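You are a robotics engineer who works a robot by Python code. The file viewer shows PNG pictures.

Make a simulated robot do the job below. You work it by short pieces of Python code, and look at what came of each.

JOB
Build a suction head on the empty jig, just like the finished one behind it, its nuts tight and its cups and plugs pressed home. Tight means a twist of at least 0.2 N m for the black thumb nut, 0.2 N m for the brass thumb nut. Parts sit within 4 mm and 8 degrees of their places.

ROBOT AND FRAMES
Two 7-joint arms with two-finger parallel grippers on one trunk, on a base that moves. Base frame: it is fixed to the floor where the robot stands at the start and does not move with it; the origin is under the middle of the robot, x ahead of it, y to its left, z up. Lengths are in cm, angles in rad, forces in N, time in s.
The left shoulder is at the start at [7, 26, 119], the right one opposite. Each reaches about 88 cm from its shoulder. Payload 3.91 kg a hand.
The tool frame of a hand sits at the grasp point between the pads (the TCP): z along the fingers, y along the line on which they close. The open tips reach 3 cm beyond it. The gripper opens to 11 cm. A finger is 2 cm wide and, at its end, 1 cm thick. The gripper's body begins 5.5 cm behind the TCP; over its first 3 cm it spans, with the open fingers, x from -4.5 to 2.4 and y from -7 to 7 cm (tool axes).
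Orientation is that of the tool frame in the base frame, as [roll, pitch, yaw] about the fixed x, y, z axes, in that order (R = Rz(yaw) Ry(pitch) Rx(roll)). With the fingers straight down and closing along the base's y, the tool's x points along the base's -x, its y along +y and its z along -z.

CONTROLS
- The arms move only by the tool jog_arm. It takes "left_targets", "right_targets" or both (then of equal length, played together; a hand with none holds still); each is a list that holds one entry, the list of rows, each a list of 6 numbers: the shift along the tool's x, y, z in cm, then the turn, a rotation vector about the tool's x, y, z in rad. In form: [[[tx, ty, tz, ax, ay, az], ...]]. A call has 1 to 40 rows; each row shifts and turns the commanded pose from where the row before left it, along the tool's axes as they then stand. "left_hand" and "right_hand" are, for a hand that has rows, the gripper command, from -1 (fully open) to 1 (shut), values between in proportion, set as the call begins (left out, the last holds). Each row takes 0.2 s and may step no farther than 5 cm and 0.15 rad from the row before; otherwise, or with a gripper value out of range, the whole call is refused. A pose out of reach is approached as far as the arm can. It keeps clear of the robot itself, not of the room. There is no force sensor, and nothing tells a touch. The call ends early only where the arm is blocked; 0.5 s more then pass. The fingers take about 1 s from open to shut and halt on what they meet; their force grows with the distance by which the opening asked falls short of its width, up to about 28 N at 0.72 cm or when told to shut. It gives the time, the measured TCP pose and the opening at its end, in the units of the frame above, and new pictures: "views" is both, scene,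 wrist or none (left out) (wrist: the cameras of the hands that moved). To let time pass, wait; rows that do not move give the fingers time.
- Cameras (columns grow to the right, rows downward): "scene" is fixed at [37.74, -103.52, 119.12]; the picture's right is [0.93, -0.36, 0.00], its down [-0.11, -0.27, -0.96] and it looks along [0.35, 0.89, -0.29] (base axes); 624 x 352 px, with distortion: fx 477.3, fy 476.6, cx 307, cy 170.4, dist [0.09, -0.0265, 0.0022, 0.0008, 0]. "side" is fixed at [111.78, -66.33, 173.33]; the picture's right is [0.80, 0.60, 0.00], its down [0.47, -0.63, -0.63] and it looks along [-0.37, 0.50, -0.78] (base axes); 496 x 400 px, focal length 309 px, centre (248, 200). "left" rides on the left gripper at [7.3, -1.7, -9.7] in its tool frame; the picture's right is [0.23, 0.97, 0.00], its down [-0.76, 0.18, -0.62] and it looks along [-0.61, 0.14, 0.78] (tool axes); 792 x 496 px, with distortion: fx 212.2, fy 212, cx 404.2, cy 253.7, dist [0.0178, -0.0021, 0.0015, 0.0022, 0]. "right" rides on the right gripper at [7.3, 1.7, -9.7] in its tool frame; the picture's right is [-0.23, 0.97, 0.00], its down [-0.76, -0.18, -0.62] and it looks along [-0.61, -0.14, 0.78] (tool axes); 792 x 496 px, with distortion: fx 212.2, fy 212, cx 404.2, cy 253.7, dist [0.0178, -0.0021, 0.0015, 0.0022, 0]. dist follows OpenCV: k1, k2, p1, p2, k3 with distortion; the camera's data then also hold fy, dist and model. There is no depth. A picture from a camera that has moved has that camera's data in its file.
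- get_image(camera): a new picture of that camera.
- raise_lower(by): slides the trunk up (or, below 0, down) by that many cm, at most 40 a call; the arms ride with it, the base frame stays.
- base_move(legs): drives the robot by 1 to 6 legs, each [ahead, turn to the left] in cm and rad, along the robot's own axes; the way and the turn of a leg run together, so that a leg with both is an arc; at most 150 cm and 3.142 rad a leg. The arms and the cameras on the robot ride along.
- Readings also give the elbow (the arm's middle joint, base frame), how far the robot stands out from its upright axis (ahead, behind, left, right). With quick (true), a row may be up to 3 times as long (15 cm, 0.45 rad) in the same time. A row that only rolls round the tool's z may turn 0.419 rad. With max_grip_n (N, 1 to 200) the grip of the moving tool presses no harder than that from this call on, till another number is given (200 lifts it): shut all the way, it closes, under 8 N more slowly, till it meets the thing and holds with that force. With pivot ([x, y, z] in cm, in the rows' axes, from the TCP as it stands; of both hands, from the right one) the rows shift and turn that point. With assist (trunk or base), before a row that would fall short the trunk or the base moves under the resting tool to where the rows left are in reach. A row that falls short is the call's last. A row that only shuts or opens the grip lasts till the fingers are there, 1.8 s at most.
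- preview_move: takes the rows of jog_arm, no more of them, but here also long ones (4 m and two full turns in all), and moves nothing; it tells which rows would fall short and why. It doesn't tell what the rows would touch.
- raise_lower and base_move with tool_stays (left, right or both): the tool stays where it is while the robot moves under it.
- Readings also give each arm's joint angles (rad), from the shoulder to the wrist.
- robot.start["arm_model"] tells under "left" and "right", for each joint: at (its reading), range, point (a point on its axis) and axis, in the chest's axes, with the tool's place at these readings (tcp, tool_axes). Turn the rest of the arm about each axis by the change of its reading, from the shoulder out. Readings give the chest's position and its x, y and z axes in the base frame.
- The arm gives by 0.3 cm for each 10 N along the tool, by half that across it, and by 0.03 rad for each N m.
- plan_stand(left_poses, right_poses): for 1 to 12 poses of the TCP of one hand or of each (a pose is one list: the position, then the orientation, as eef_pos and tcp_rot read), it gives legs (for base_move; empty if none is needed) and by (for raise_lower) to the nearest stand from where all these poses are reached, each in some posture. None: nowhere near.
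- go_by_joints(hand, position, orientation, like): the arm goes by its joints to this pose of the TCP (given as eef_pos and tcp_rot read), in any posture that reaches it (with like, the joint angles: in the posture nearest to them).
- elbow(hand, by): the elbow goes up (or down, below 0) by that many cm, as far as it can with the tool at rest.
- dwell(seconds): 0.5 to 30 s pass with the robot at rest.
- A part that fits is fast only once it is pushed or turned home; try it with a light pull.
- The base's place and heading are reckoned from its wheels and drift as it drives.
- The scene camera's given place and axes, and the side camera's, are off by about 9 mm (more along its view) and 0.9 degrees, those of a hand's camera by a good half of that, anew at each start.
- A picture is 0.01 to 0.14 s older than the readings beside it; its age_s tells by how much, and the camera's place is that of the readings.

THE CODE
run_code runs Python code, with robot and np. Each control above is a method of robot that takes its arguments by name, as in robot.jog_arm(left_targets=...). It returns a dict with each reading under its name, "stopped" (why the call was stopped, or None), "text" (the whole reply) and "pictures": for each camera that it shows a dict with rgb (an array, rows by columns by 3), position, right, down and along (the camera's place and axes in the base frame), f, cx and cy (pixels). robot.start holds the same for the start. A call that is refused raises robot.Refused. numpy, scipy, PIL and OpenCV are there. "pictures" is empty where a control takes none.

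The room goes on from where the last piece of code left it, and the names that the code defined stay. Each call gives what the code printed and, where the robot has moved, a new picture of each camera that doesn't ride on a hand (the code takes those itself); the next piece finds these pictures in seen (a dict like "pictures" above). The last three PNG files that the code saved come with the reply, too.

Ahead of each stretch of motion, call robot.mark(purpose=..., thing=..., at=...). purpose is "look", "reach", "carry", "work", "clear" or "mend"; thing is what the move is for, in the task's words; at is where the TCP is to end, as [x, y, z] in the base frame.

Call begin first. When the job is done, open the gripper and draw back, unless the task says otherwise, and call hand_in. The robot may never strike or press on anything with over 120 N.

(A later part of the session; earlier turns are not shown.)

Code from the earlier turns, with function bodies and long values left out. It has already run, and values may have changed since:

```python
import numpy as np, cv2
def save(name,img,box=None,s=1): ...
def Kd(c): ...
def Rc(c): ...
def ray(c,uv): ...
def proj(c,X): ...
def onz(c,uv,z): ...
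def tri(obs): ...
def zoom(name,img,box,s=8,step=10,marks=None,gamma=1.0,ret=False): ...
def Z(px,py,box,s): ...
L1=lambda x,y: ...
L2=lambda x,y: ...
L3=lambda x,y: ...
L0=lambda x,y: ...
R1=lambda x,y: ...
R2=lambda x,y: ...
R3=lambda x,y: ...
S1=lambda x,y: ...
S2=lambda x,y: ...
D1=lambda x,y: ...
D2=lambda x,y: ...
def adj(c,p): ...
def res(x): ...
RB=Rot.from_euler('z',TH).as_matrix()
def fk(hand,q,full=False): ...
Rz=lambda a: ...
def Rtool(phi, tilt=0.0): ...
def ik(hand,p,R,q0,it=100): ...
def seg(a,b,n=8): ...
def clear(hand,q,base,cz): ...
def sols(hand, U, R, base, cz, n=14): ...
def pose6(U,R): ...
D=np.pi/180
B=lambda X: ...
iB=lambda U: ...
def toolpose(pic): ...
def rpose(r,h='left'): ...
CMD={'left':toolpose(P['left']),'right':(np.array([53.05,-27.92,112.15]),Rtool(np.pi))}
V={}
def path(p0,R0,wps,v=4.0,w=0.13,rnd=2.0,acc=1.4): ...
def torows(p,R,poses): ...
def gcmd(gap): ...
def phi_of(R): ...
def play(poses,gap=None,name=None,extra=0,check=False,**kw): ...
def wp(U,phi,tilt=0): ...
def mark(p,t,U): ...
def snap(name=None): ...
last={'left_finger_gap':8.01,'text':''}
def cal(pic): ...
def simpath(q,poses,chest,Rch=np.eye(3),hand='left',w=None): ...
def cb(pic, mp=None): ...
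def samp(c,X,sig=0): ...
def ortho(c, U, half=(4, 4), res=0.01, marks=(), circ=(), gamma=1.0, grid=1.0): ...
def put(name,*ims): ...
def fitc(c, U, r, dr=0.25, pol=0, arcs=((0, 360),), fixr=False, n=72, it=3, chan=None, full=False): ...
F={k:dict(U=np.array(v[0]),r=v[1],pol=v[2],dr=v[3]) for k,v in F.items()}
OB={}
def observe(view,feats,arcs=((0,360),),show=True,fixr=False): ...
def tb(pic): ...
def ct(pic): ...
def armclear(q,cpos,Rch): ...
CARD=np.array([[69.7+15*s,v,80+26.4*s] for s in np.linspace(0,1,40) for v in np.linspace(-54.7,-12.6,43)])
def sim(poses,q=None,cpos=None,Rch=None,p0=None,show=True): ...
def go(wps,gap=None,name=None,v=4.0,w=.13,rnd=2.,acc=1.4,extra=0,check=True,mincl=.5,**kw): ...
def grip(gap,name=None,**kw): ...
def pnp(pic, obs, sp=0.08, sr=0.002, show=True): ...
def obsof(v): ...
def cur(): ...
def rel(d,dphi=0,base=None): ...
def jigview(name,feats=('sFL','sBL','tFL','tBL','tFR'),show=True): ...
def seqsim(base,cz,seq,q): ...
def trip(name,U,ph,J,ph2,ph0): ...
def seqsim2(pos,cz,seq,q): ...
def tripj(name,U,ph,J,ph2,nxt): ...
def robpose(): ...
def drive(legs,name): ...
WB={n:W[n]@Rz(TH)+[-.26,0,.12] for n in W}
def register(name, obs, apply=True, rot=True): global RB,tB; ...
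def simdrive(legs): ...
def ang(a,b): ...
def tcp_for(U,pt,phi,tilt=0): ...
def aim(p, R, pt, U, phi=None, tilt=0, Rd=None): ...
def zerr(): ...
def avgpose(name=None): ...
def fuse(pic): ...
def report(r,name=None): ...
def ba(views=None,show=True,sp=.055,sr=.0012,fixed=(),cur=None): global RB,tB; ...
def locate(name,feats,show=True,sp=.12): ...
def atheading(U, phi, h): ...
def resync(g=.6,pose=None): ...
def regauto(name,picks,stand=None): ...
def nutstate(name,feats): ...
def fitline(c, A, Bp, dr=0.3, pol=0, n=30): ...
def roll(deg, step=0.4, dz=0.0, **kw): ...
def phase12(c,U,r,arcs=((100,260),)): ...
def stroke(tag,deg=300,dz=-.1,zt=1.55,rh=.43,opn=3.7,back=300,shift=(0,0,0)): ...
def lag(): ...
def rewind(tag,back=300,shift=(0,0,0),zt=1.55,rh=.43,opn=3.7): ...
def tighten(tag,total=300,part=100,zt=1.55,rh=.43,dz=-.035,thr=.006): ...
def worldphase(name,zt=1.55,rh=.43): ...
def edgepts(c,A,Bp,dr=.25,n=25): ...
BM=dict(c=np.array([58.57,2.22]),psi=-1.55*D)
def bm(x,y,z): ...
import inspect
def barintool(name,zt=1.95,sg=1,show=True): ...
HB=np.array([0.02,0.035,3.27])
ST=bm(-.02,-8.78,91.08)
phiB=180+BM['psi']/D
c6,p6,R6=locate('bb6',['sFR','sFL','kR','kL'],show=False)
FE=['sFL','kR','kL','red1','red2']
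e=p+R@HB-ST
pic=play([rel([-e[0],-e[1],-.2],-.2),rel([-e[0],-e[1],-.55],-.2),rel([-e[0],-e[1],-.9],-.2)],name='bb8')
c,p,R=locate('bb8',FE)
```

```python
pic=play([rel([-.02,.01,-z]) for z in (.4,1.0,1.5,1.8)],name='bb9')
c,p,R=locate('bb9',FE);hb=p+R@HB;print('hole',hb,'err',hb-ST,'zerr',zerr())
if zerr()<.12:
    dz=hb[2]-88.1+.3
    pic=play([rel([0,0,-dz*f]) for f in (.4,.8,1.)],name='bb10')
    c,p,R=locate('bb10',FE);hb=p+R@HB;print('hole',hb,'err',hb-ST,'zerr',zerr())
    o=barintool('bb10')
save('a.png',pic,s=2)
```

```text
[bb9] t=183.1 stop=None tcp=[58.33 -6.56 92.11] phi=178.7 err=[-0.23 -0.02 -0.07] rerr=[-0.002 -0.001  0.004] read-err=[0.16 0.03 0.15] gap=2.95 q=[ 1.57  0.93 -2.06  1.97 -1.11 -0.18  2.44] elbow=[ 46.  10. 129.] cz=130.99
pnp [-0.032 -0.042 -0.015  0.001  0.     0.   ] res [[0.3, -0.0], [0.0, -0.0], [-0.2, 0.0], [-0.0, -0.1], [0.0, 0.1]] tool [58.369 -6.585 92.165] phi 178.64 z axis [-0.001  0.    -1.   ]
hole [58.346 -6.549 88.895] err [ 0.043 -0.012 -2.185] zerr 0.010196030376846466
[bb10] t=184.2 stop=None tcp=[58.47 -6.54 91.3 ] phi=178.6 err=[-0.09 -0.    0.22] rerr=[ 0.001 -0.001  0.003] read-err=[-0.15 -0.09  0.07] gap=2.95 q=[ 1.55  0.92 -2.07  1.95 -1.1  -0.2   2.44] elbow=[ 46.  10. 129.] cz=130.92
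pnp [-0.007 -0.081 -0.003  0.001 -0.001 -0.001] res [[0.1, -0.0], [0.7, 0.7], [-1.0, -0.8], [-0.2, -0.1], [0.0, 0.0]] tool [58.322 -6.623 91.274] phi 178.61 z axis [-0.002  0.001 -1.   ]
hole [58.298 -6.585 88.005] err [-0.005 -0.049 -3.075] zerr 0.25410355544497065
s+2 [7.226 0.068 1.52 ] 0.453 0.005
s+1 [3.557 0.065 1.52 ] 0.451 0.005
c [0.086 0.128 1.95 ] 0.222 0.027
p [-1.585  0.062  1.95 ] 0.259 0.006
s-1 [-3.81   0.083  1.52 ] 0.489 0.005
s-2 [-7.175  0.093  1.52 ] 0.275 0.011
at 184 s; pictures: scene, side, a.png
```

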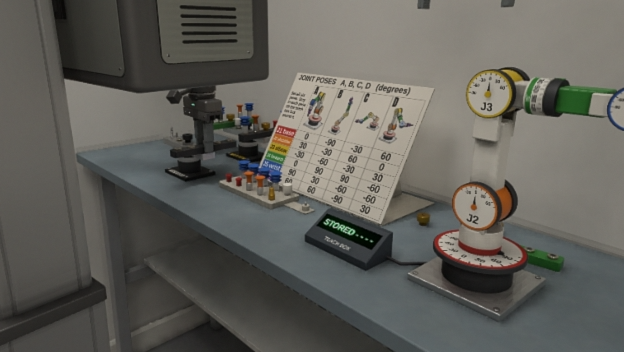

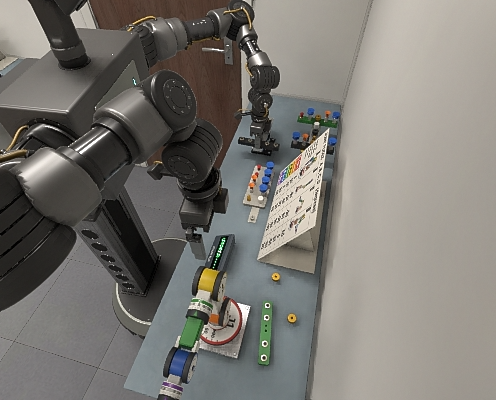

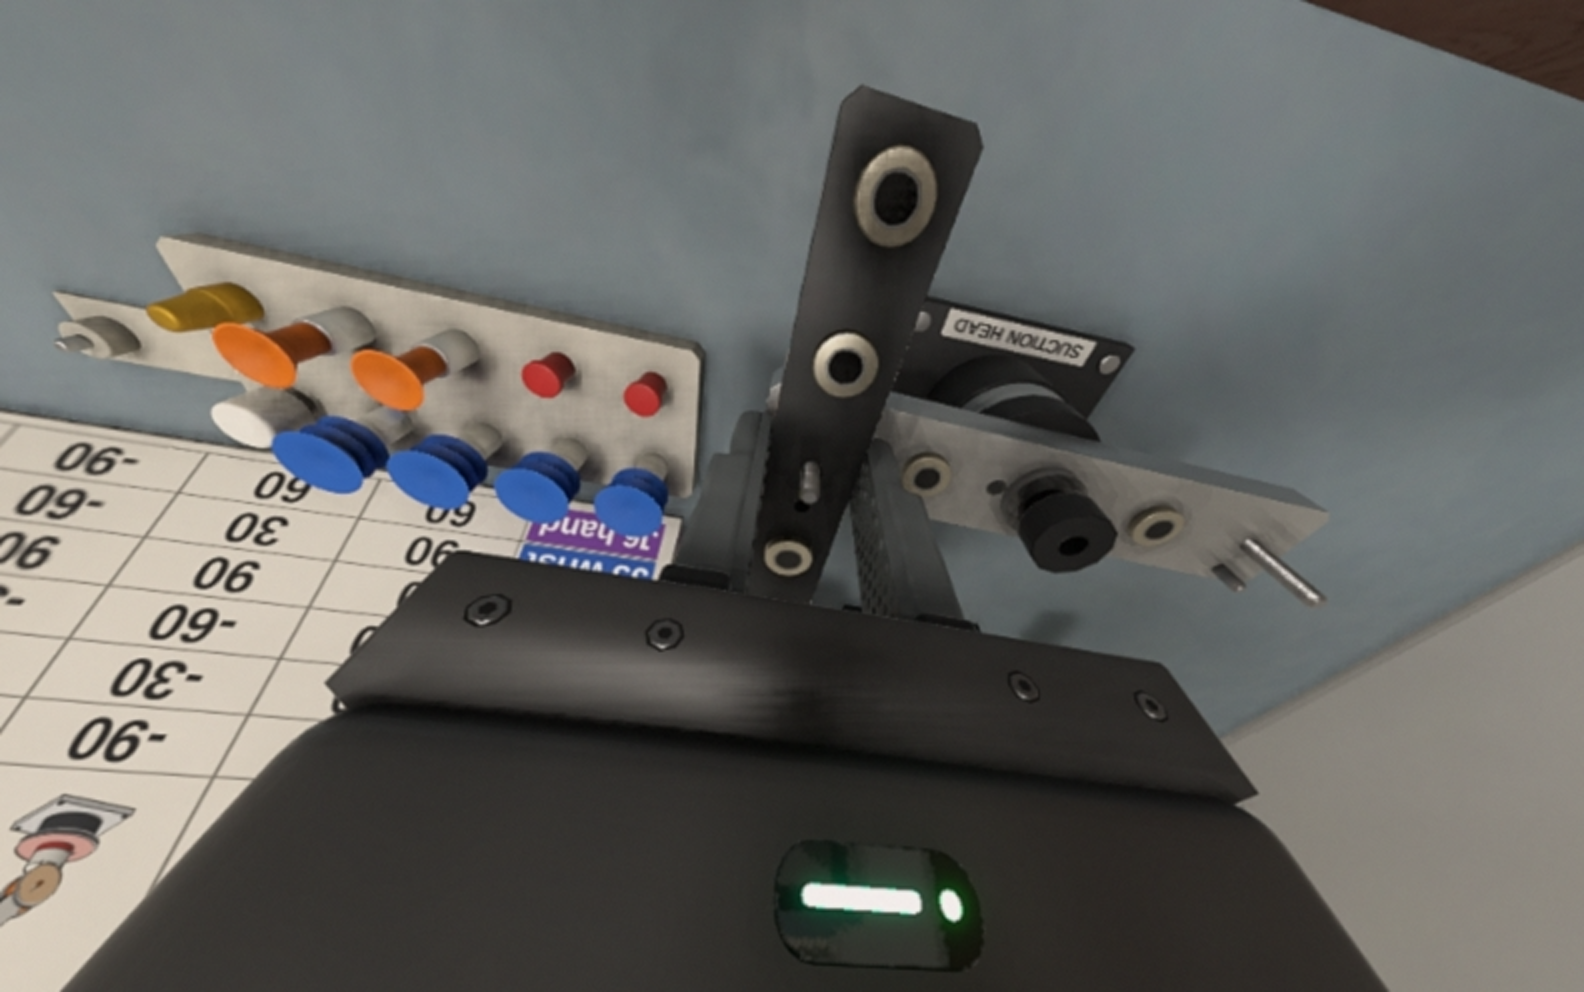

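```python
def leave(wps,gap,name=None,dz=.25,hold=2,v=4.,w=.14,rnd=2.,acc=1.4,mincl=.5):
    # ease the pressure while the fingers open, then flow on through the waypoints
    p0=rel([0,0,dz]);ps=[p0]*(1+hold)+path(*p0,wps,v,w,rnd,acc)
    ok,mn,q=sim(ps)
    if not ok or mn.min()<mincl: raise RuntimeError('clearance')
    return play(ps,gap,name,0,True)
mark('clear','black bar',cur()[0]+[0,0,6])
pic=leave([rel([0,0,6])],4.0,'bb11')
c,p,R=locate('bb11',['sFL','kR','kL','red1','red2'])
save('a.png',pic,s=2)
BS={}
for x in (-7.2,-3.6,3.6,7.2):
    print(x,fitc(c,bm(x,-8.78,90.0),.44,.25,1),bm(x,-8.78,90.0).round(3))
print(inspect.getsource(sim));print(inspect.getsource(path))
```

```text
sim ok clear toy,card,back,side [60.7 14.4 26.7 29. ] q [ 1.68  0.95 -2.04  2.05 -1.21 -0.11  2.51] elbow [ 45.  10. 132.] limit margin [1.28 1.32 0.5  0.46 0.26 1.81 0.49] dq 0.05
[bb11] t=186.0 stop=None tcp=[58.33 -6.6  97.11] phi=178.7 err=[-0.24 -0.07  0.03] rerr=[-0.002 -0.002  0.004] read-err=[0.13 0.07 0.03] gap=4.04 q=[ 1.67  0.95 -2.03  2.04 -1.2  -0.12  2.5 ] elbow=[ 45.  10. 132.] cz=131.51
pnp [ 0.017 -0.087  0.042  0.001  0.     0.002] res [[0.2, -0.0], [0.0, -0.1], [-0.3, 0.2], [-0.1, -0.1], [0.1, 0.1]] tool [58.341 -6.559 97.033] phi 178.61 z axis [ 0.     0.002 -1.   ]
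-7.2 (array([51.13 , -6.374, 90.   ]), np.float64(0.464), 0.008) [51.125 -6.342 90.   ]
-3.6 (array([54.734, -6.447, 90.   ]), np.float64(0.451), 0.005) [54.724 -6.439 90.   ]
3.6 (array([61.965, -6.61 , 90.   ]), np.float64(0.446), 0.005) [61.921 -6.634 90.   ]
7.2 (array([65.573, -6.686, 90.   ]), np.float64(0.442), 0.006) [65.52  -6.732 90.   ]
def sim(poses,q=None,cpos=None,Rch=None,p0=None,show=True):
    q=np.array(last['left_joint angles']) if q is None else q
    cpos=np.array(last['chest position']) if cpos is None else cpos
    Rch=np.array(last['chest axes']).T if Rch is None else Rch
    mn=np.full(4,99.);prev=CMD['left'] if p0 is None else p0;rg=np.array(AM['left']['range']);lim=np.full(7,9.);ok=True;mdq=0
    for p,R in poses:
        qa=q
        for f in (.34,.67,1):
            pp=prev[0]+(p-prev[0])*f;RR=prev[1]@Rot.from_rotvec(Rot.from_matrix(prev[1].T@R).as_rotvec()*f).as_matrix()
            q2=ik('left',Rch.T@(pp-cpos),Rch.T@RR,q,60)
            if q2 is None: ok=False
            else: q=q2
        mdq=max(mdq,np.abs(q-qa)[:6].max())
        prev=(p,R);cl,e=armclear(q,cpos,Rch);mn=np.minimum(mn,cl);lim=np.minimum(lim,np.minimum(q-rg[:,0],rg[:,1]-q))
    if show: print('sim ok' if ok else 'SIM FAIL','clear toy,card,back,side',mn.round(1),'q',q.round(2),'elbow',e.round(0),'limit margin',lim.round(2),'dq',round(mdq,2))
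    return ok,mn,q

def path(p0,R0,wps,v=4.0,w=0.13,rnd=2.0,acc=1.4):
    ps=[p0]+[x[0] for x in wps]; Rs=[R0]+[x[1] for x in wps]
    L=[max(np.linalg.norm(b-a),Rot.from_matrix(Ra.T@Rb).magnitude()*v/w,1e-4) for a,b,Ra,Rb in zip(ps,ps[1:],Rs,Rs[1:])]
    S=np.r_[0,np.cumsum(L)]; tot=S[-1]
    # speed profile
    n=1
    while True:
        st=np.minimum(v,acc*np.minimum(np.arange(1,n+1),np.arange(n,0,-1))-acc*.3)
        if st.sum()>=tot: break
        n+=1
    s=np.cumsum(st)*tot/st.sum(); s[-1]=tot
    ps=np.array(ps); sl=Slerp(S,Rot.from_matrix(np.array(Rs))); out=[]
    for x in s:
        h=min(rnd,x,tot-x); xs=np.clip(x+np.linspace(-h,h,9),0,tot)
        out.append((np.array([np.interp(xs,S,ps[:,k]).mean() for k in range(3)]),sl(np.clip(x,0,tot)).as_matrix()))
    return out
at 186 s; pictures: scene, side, a.png
```

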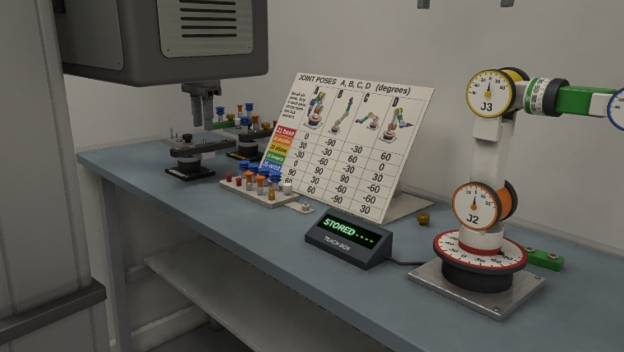

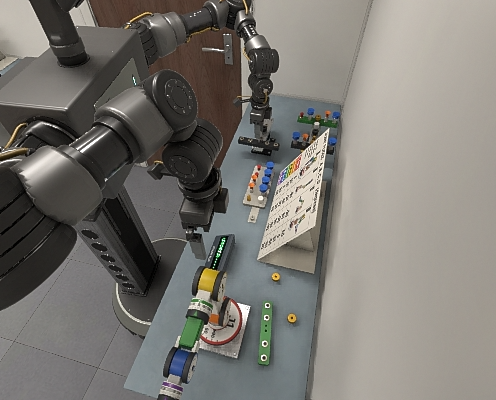

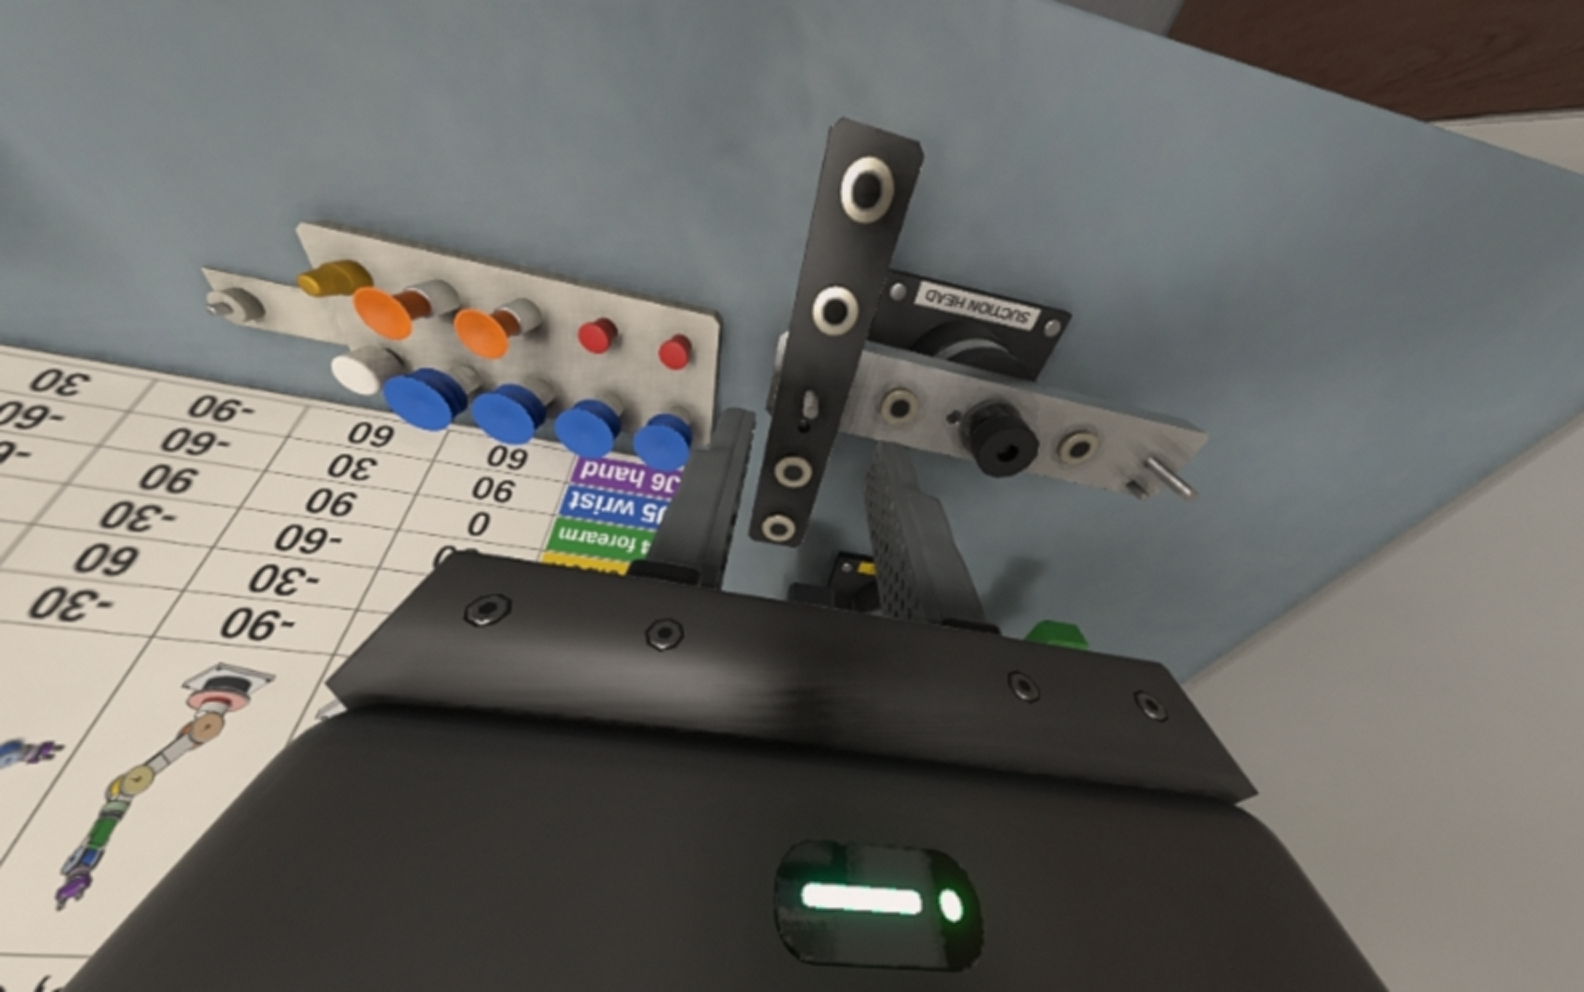

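```python
def simfar(q,h,start,wps,show=True):
    u,v,_=robpose();cz=last['chest position'][2]
    ps=path(*start,wps,4.,.14,2.,1.4)
    return sim(ps,q=q,cpos=iB([u,v,cz]),Rch=RB@Rz(h*D),p0=start,show=show)
TRV=[68.5,-63,99]
t=atheading(TRV,-90,-45);print(B(t[0]))
U0=cur()[0];Um=(U0+B(t[0]))/2
wps=[wp(Um,70),t]
ps=path(*CMD['left'],wps,4.,.14,2.,1.4);print(len(ps))
ok,mn,q=sim(ps)
for off,tl in [(0,0),(.5,0),(.5,3),(.5,-3),(0,-5),(0,5)]:
    Ug=tcp_for([76.76,-59.55,81.4],[-off,0,2.1],-90,tl);print(off,tl,Ug.round(2))
    simfar(q,-45,wp(TRV,-90),[wp(Ug+[-1,-1.5,10],-90,tl),wp(Ug+[0,0,3],-90,tl),wp(Ug,-90,tl)])
print(CARD[np.argsort(CARD[:,1])[:5]])
```

```text
[ 62.364 -19.376  99.   ]
30
sim ok clear toy,card,back,side [47.8 11.1 19.3 29.2] q [ 1.78  0.56 -2.14  2.04 -1.08 -0.04 -0.94] elbow [ 55.  -0. 137.] limit margin [1.19 0.96 0.43 0.45 0.26 1.89 0.54] dq 0.01
0 0 [ 76.76 -59.55  83.5 ]
sim ok clear toy,card,back,side [ 3.   0.5  5.6 73.7] q [ 1.47  0.61 -2.26  1.6  -0.82 -0.1  -1.38] elbow [ 79. -43. 126.] limit margin [1.2  0.97 0.3  0.5  0.39 1.9  1.62] dq 0.09
0.5 0 [ 76.76 -60.05  83.5 ]
sim ok clear toy,card,back,side [ 3.   0.9  5.7 73.7] q [ 1.47  0.6  -2.26  1.59 -0.82 -0.1  -1.38] elbow [ 79. -43. 126.] limit margin [1.2  0.97 0.3  0.5  0.39 1.91 1.63] dq 0.09
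0.5 3 [ 76.76 -59.94  83.52]
sim ok clear toy,card,back,side [ 3.1  0.3  5.4 73.7] q [ 1.46  0.64 -2.25  1.62 -0.78 -0.13 -1.4 ] elbow [ 80. -42. 126.] limit margin [1.2  0.97 0.32 0.49 0.39 1.88 1.6 ] dq 0.08
0.5 -3 [ 76.76 -60.16  83.47]
sim ok clear toy,card,back,side [ 2.9  1.3  6.1 73.7] q [ 1.47  0.56 -2.27  1.55 -0.87 -0.06 -1.36] elbow [ 79. -45. 126.] limit margin [1.2  0.96 0.29 0.5  0.39 1.95 1.65] dq 0.1
0 -5 [ 76.76 -59.73  83.49]
sim ok clear toy,card,back,side [ 2.9  1.2  6.2 73.7] q [ 1.48  0.54 -2.28  1.54 -0.89 -0.04 -1.35] elbow [ 79. -45. 126.] limit margin [1.2  0.94 0.28 0.5  0.39 1.96 1.66] dq 0.11
0 5 [ 76.76 -59.37  83.49]
sim ok clear toy,card,back,side [ 3.1  0.4  5.2 73.7] q [ 1.45  0.68 -2.24  1.65 -0.74 -0.16 -1.43] elbow [ 80. -40. 126.] limit margin [1.2  0.97 0.32 0.49 0.39 1.85 1.58] dq 0.07
[[ 69.7   -54.7    80.   ]
 [ 84.7   -54.7   106.4  ]
 [ 74.7   -54.7    88.8  ]
 [ 75.469 -54.7    90.154]
 [ 84.315 -54.7   105.723]]
at 186 s; pictures: none, as the robot has not moved
```

```python
mark('reach','brass thumb nut',[76.76,-60.1,83.5])
resync(.5)
pic=go(wps,w=.14,name='n1a')
pic=drive([[0,float(-45*D-robpose()[2])]],'n1b')
save('a.png',pic,s=2)
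c=cb(pic)
for k in ['bn1','gb1','gb2','gb3','gb4','tb1','tb2','tb3','bb_c']: print(k,(proj(c,WB[k])*2+.5).round(0))
```

```text
sim ok clear toy,card,back,side [47.8 11.1 19.3 29.2] q [ 1.78  0.56 -2.14  2.04 -1.08 -0.04 -0.94] elbow [ 55.  -0. 137.] limit margin [1.19 0.96 0.43 0.45 0.26 1.89 0.53] dq 0.01
[n1a] t=192.5 stop=None tcp=[ 62.4  -19.48  99.04] phi=-39.3 err=[ 0.03 -0.11  0.04] rerr=[ 0.005 -0.001  0.   ] read-err=[-0.31  0.13 -0.02] gap=4.04 q=[ 1.79  0.56 -2.14  2.05 -1.09 -0.04 -0.93] elbow=[ 55.  -0. 137.] cz=131.11
end 19.4 -47.7 -45.0 left clear [ 2.5  5.4  6.8 40.7] right clear [ 5.3 28.2 22.4]
[n1b] t=195.3 stop=None tcp=[ 68.49 -63.25  99.01] phi=-90.8 err=[0.09 0.03 0.01] rerr=[ 0.001 -0.003 -0.007] read-err=[-0.04  0.06  0.01] gap=4.04 q=[ 1.79  0.56 -2.14  2.05 -1.09 -0.04 -0.94] elbow=[ 79. -45. 137.] cz=131.19
[35.75, -37.97, -0.4] [ 19.378 -47.609  -0.792]
bn1 [671. 360.]
gb1 [687. 168.]
gb2 [679.  60.]
gb3 [ 656. -258.]
gb4 [ 641. -491.]
tb1 [1051.  222.]
tb2 [1277. -236.]
tb3 [ 917. -412.]
bb_c [1192.  278.]
at 195 s; pictures: scene, side, a.png
```

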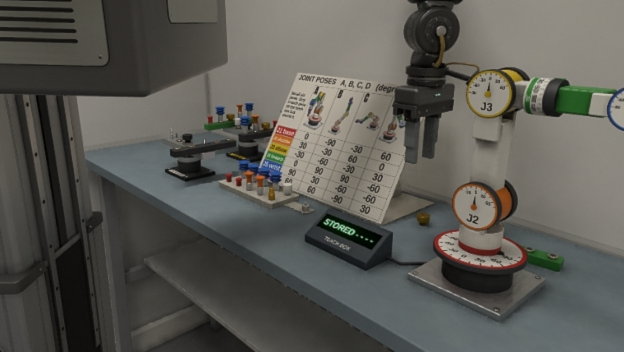

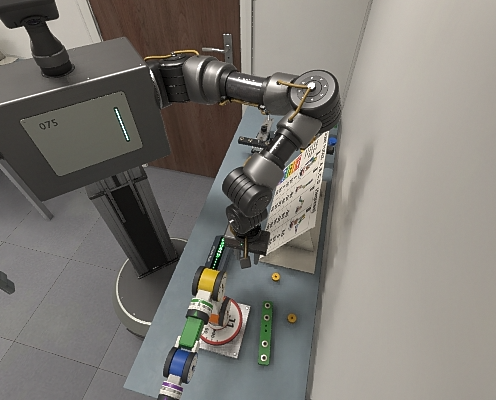

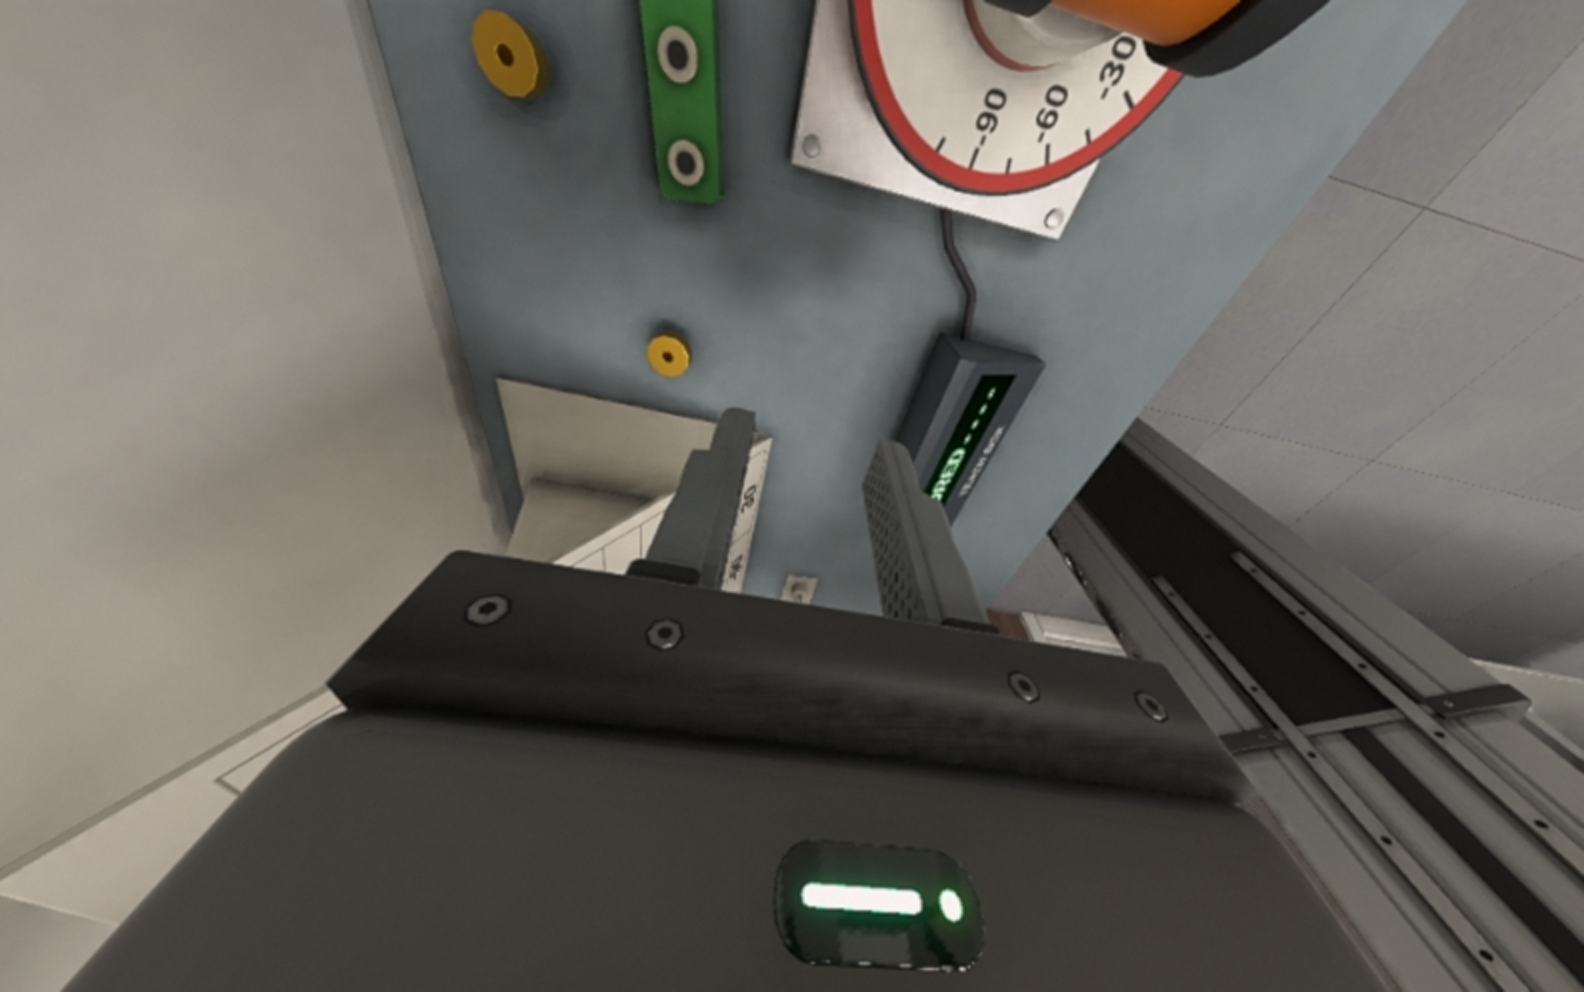

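```python
register('n1b',[(WB['bn1'],L0(668,356)),(WB['gb1'],L0(686,162)),(WB['gb2'],L0(678,55)),(WB['tb1'],L0(1053,218))])
c=cb(V['n1b'])
for nm,px in [('bn1',(668,356)),('bn2',(505,55))]:
    U=onz(c,L0(*px),81.9);o=fitc(c,U,.3,.15,1);o2=fitc(c,U,1.2,.2,-1,chan=(1,0,-1));print(nm,o,o2,phase12(c,o2[0],o2[1],((0,360),)))
print('card foot',onz(c,L0(498,379),80.2),onz(c,L0(712,423),80.2),onz(c,L0(772,438),80.1))
put('a.png',ortho(c,[76.8,-59.5,81.9],half=(2.5,2.5),res=.01),ortho(c,[84,-71.1,81.9],half=(2.5,2.5),res=.01))
zoom('b.png',V['bb2'],(0,240,60,310),s=10)
print('tb4',onz(c,L0(811,146),80.9))
```

```text
register [ 0.064 -0.215 -0.003  0.    -0.003  0.004  0.    -0.    -0.   ] res [[0.7, 0.3], [-0.0, 0.1], [0.0, -1.4], [-0.3, 0.0]]
bn1 (array([ 76.868, -59.496,  81.9  ]), np.float64(0.318), 0.008) (array([ 76.85 , -59.515,  81.9  ]), np.float64(1.275), 0.013) (np.float64(14.1), np.float64(0.011))
bn2 (array([ 83.995, -71.1  ,  81.9  ]), np.float64(0.325), 0.005) (array([ 83.98 , -71.094,  81.9  ]), np.float64(1.281), 0.012) (np.float64(23.6), np.float64(0.016))
card foot [ 88.607 -54.569  80.2  ] [ 73.975 -54.599  80.2  ] [ 69.445 -54.326  80.1  ]
tb4 [ 70.4   -71.248  80.9  ]
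at 195 s; pictures: a.png, b.png
```

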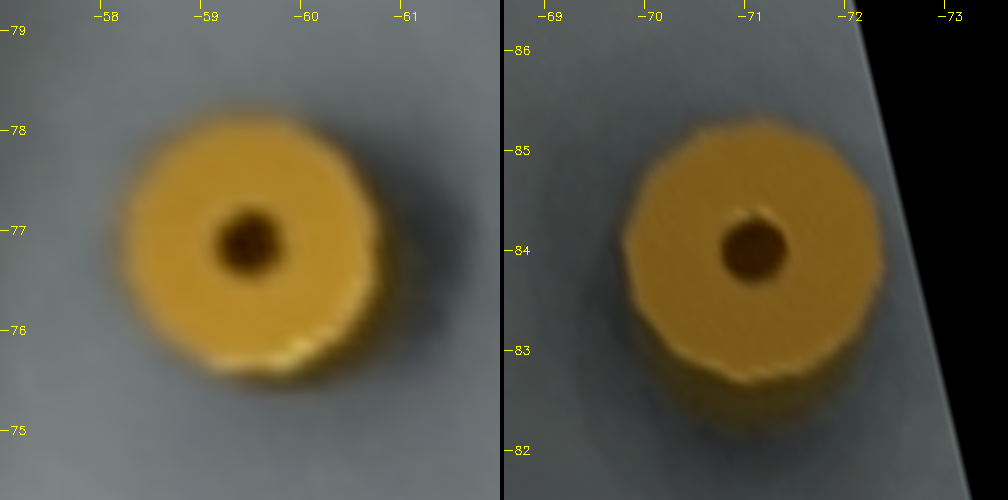

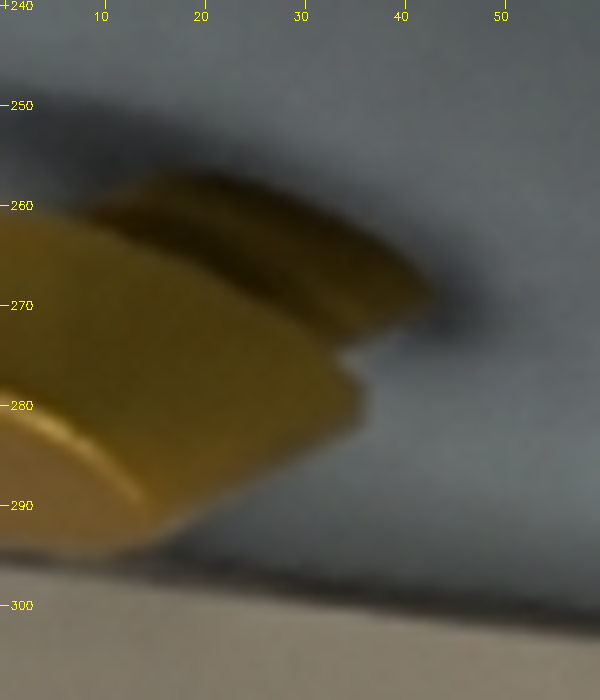

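```python
resync(.5)
PT=np.array([-.45,.04,2.1]);N1=np.array([76.86,-59.505,81.4])
Ug=tcp_for(N1,PT,-91,-4);print(Ug)
pic=go([wp(Ug+[-1,-1.3,10],-91,-4),wp(Ug+[0,-.2,4.],-91,-4)],name='n1c')
c=cb(pic);U=np.r_[N1[:2],81.9];o=fitc(c,U,.32,.25,1);o2=fitc(c,o[0],1.27,.2,-1,chan=(1,0,-1));print(o,o2,phase12(c,o2[0],o2[1],((0,360),)))
cB=cb(V['n1b']);print(tri([(c,proj(c,o[0])),(cB,proj(cB,[76.868,-59.496,81.9]))]))
save('a.png',pic,s=2)
```

```text
[ 76.89  -60.101  83.463]
sim ok clear toy,card,back,side [ 2.8  1.9  6.2 73.7] q [ 1.57  0.58 -2.26  1.63 -0.95 -0.03 -1.33] elbow [ 79. -44. 129.] limit margin [1.19 0.97 0.3  0.5  0.38 1.98 1.67] dq 0.11
[n1c] t=197.4 stop=None tcp=[ 76.86 -60.36  87.5 ] phi=-91.1 err=[-0.03 -0.06  0.03] rerr=[ 0.004 -0.003 -0.003] read-err=[-0.09 -0.03 -0.01] gap=4.04 q=[ 1.5   0.62 -2.12  1.62 -1.05 -0.08 -1.37] elbow=[ 80. -43. 127.] cz=131.37
(array([ 76.801, -59.477,  81.9  ]), np.float64(0.335), 0.009) (array([ 76.807, -59.494,  81.9  ]), np.float64(1.264), 0.009) (np.float64(13.1), np.float64(0.015))
(array([ 76.822, -59.57 ,  82.066]), [array([-0.1,  0.1]), array([ 0., -0.])])
at 197 s; pictures: scene, side, a.png
```

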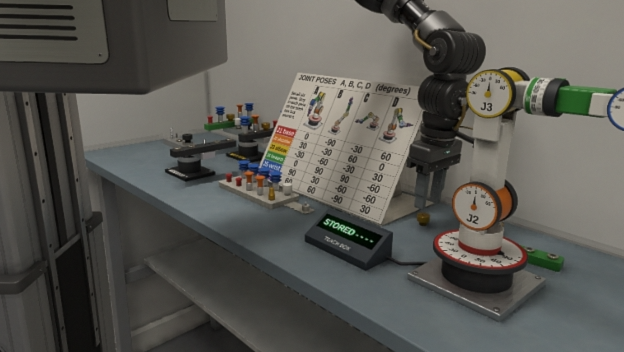

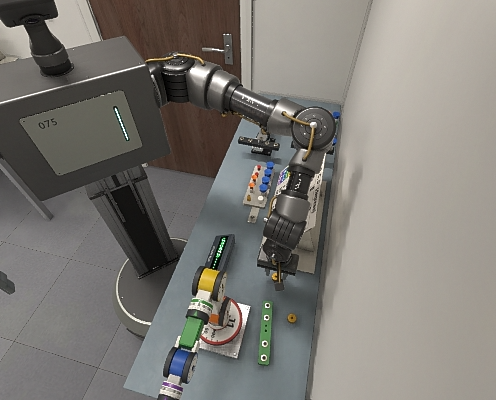

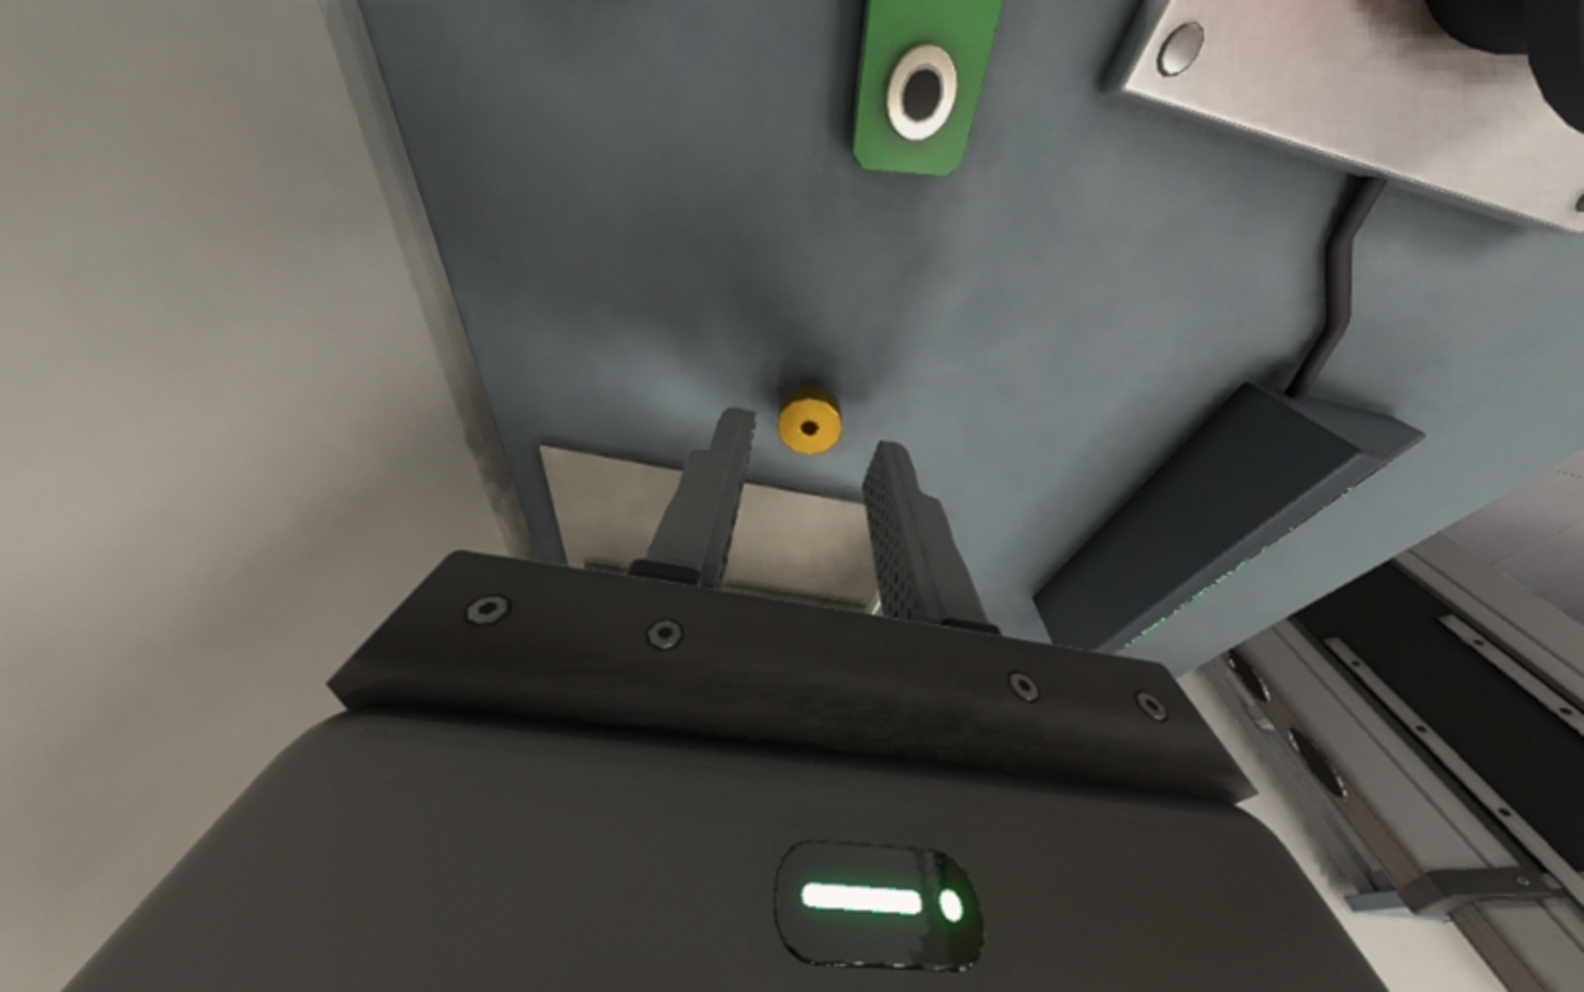

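```python
N1=np.array([76.81,-59.52,81.4])
p,R=tb(V['n1c'])
Ug=tcp_for(N1,PT,-91.5,-4)
pic=go([wp(Ug,-91.5,-4)],name='n1d',v=2.5)
def nutview(name,U,z=81.95):
    c=cb(V[name]);o=fitc(c,np.r_[U[:2],z],.33,.3,1);o2=fitc(c,o[0],1.27,.2,-1,chan=(1,0,-1),arcs=((0,360),))
    p,R=tb(V[name]);print(name,o,o2,phase12(c,o2[0],o2[1],((0,360),)),'in tool',((o[0]-p)@R).round(3));return o[0]
a=nutview('n1d',N1)
cA=cb(V['n1c']);c=cb(pic);print(tri([(c,proj(c,a)),(cA,proj(cA,[76.801,-59.477,81.9])),(cB,proj(cB,[76.868,-59.496,81.9]))]))
p,R=tb(pic)
assert abs(((a-p)@R)[1])<.3
pic=grip(0,'n1e');a=nutview('n1e',N1)
save('a.png',pic,s=2)
```

```text
sim ok clear toy,card,back,side [ 9.9  1.3  6.3 73.7] q [ 1.41  0.59 -2.14  1.53 -0.98 -0.09 -1.43] elbow [ 79. -44. 125.] limit margin [1.49 0.99 0.43 0.92 0.43 1.91 1.57] dq 0.05
[n1d] t=198.4 stop=None tcp=[ 76.74 -60.14  83.47] phi=-91.8 err=[-0.1  -0.02  0.  ] rerr=[ 0.005 -0.002 -0.005] read-err=[ 0.03 -0.09 -0.05] gap=4.04 q=[ 1.41  0.59 -2.13  1.53 -0.99 -0.1  -1.43] elbow=[ 79. -44. 124.] cz=131.37
n1d (array([ 76.741, -59.526,  81.95 ]), np.float64(0.32), 0.006) (array([ 76.754, -59.556,  81.95 ]), np.float64(1.267), 0.008) (np.float64(11.8), np.float64(0.013)) in tool [-0.545  0.037  1.539]
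(array([ 76.799, -59.59 ,  82.073]), [array([-0.7,  0.3]), array([ 0.3, -0. ]), array([ 0.2, -0.1])])
[n1e] t=199.1 stop=None tcp=[ 76.86 -60.2   83.52] phi=-91.8 err=[ 0.02 -0.08  0.05] rerr=[ 0.005 -0.002 -0.005] read-err=[ 0.01 -0.04  0.02] gap=2.33 q=[ 1.41  0.59 -2.13  1.53 -0.99 -0.1  -1.43] elbow=[ 79. -44. 124.] cz=131.37
n1e (array([ 76.848, -59.61 ,  81.95 ]), np.float64(0.321), 0.005) (array([ 76.841, -59.637,  81.95 ]), np.float64(1.252), 0.012) (np.float64(2.5), np.float64(0.015)) in tool [-0.487  0.035  1.62 ]
at 199 s; pictures: scene, side, a.png
```

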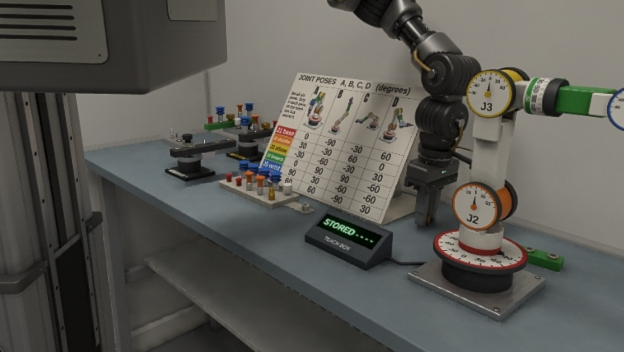

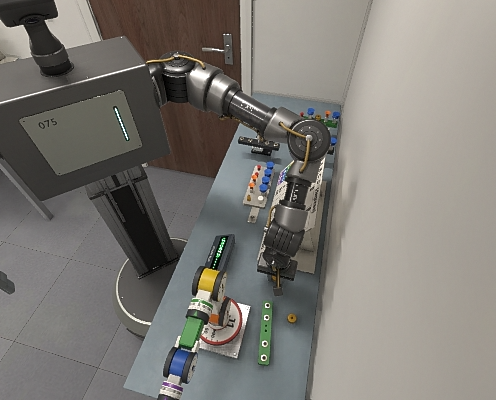

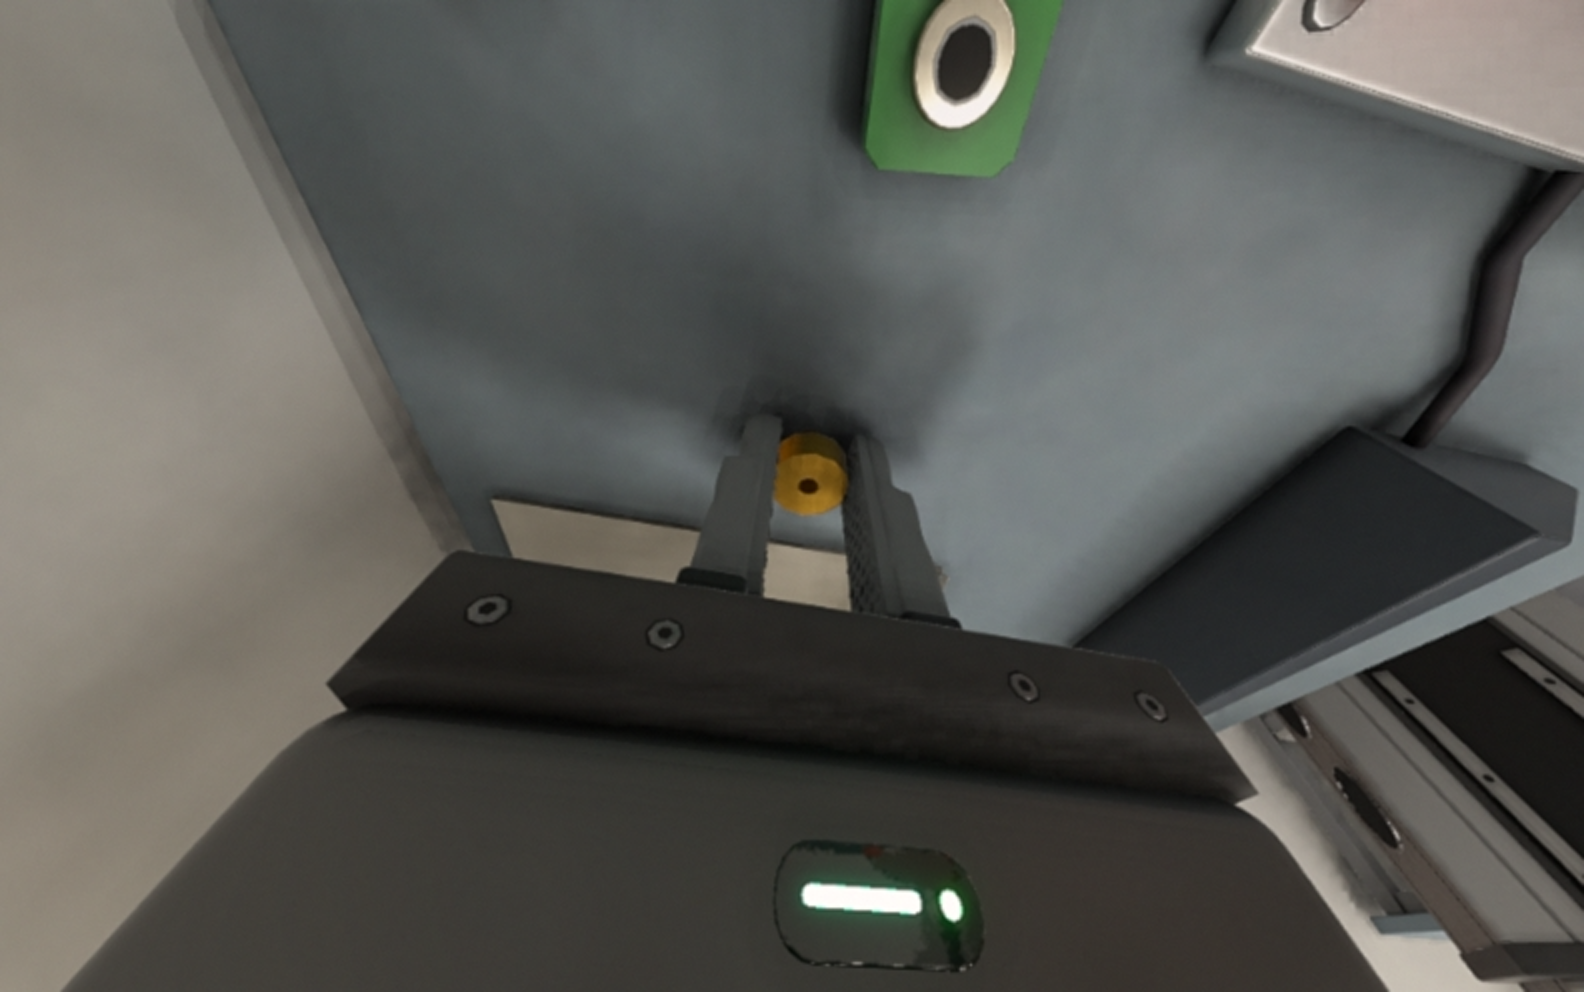

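```python
mark('carry','brass thumb nut',bm(0,-8.78,93.5))
Rpick=tb(V['n1e'])[1]
pic=go([rel([0,-.3,4]),wp(Ug+[-1,-1.5,10],-91,-4),wp(TRV,-90,-4)],name='n1f')
pic=drive([[0,float(5*D-robpose()[2])]],'n1g')
save('a.png',pic,s=2)
def nutcam(name,tl=-4):
    # camera in a frame with the TCP at the origin, z up along the held nut's axis (phi = 0)
    k=ct(V[name]);Rr=Rtool(0,tl*D);d=dict(k)
    for a in ['position','right','down','along']: d[a]=Rr@k[a]
    return d
ims=[]
for n in ['n1d','n1e','n1g']:
    k=nutcam(n);o=fitc(k,[-.6,-.04,-1.52],.32,.2,1);print(o,fitc(k,o[0],1.27,.15,-1,chan=(1,0,-1),arcs=((120,240),)));ims.append(ortho(k,o[0],half=(2.2,2),res=.01,gamma=.7))
put('b.png',*ims)
c=cb(pic)
for n in ['sBR','sBL','sFR','sFL','red1','red2','kR','kL']: print(n,(proj(c,F[n]['U'])*2+.5).round(1))
```

```text
sim ok clear toy,card,back,side [ 1.8  1.5  6.  73.7] q [ 1.69  0.55 -2.    1.98 -1.26 -0.   -0.96] elbow [ 79. -46. 134.] limit margin [1.27 0.96 0.44 0.53 0.21 1.91 1.58] dq 0.09
[n1f] t=201.3 stop=None tcp=[ 68.37 -63.13  99.05] phi=-90.2 err=[-0.13 -0.13  0.05] rerr=[ 0.001 -0.001 -0.003] read-err=[0.01 0.18 0.01] gap=2.33 q=[ 1.68  0.56 -1.99  1.98 -1.26 -0.01 -0.96] elbow=[ 79. -46. 134.] cz=131.72
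end 19.4 -47.6 5.0 left clear [ 3.3  5.3  6.7 40.2] right clear [ 5.4 27.5 22. ]
[n1g] t=204.1 stop=None tcp=[ 62.36 -19.24  99.05] phi=-39.3 err=[ 0.08 -0.05  0.05] rerr=[-0.    -0.001 -0.004] read-err=[-0.2   0.04 -0.17] gap=2.33 q=[ 1.68  0.56 -1.99  1.98 -1.26 -0.01 -0.96] elbow=[ 55.  -0. 134.] cz=131.72
[35.53, -37.86, 0.492] [ 19.386 -47.67    0.101]
(array([-0.67, -0.04, -1.52]), np.float64(0.32), 0.006) (array([-0.636, -0.033, -1.52 ]), np.float64(1.272), 0.009)
(array([-0.55 , -0.024, -1.52 ]), np.float64(0.319), 0.005) (array([-0.585, -0.027, -1.52 ]), np.float64(1.196), 0.006)
(array([-0.53 , -0.038, -1.52 ]), np.float64(0.34), 0.008) (array([-0.576, -0.038, -1.52 ]), np.float64(1.189), 0.01)
sBR [604.7 412.8]
sBL [515.5 457.9]
sFR [667.6 484.2]
sFL [584.9 518.4]
red1 [751.7 386.7]
red2 [811.5 358.6]
kR [602.6 519.3]
kL [500.8 556.7]
at 204 s; pictures: scene, side, a.png, b.png
```

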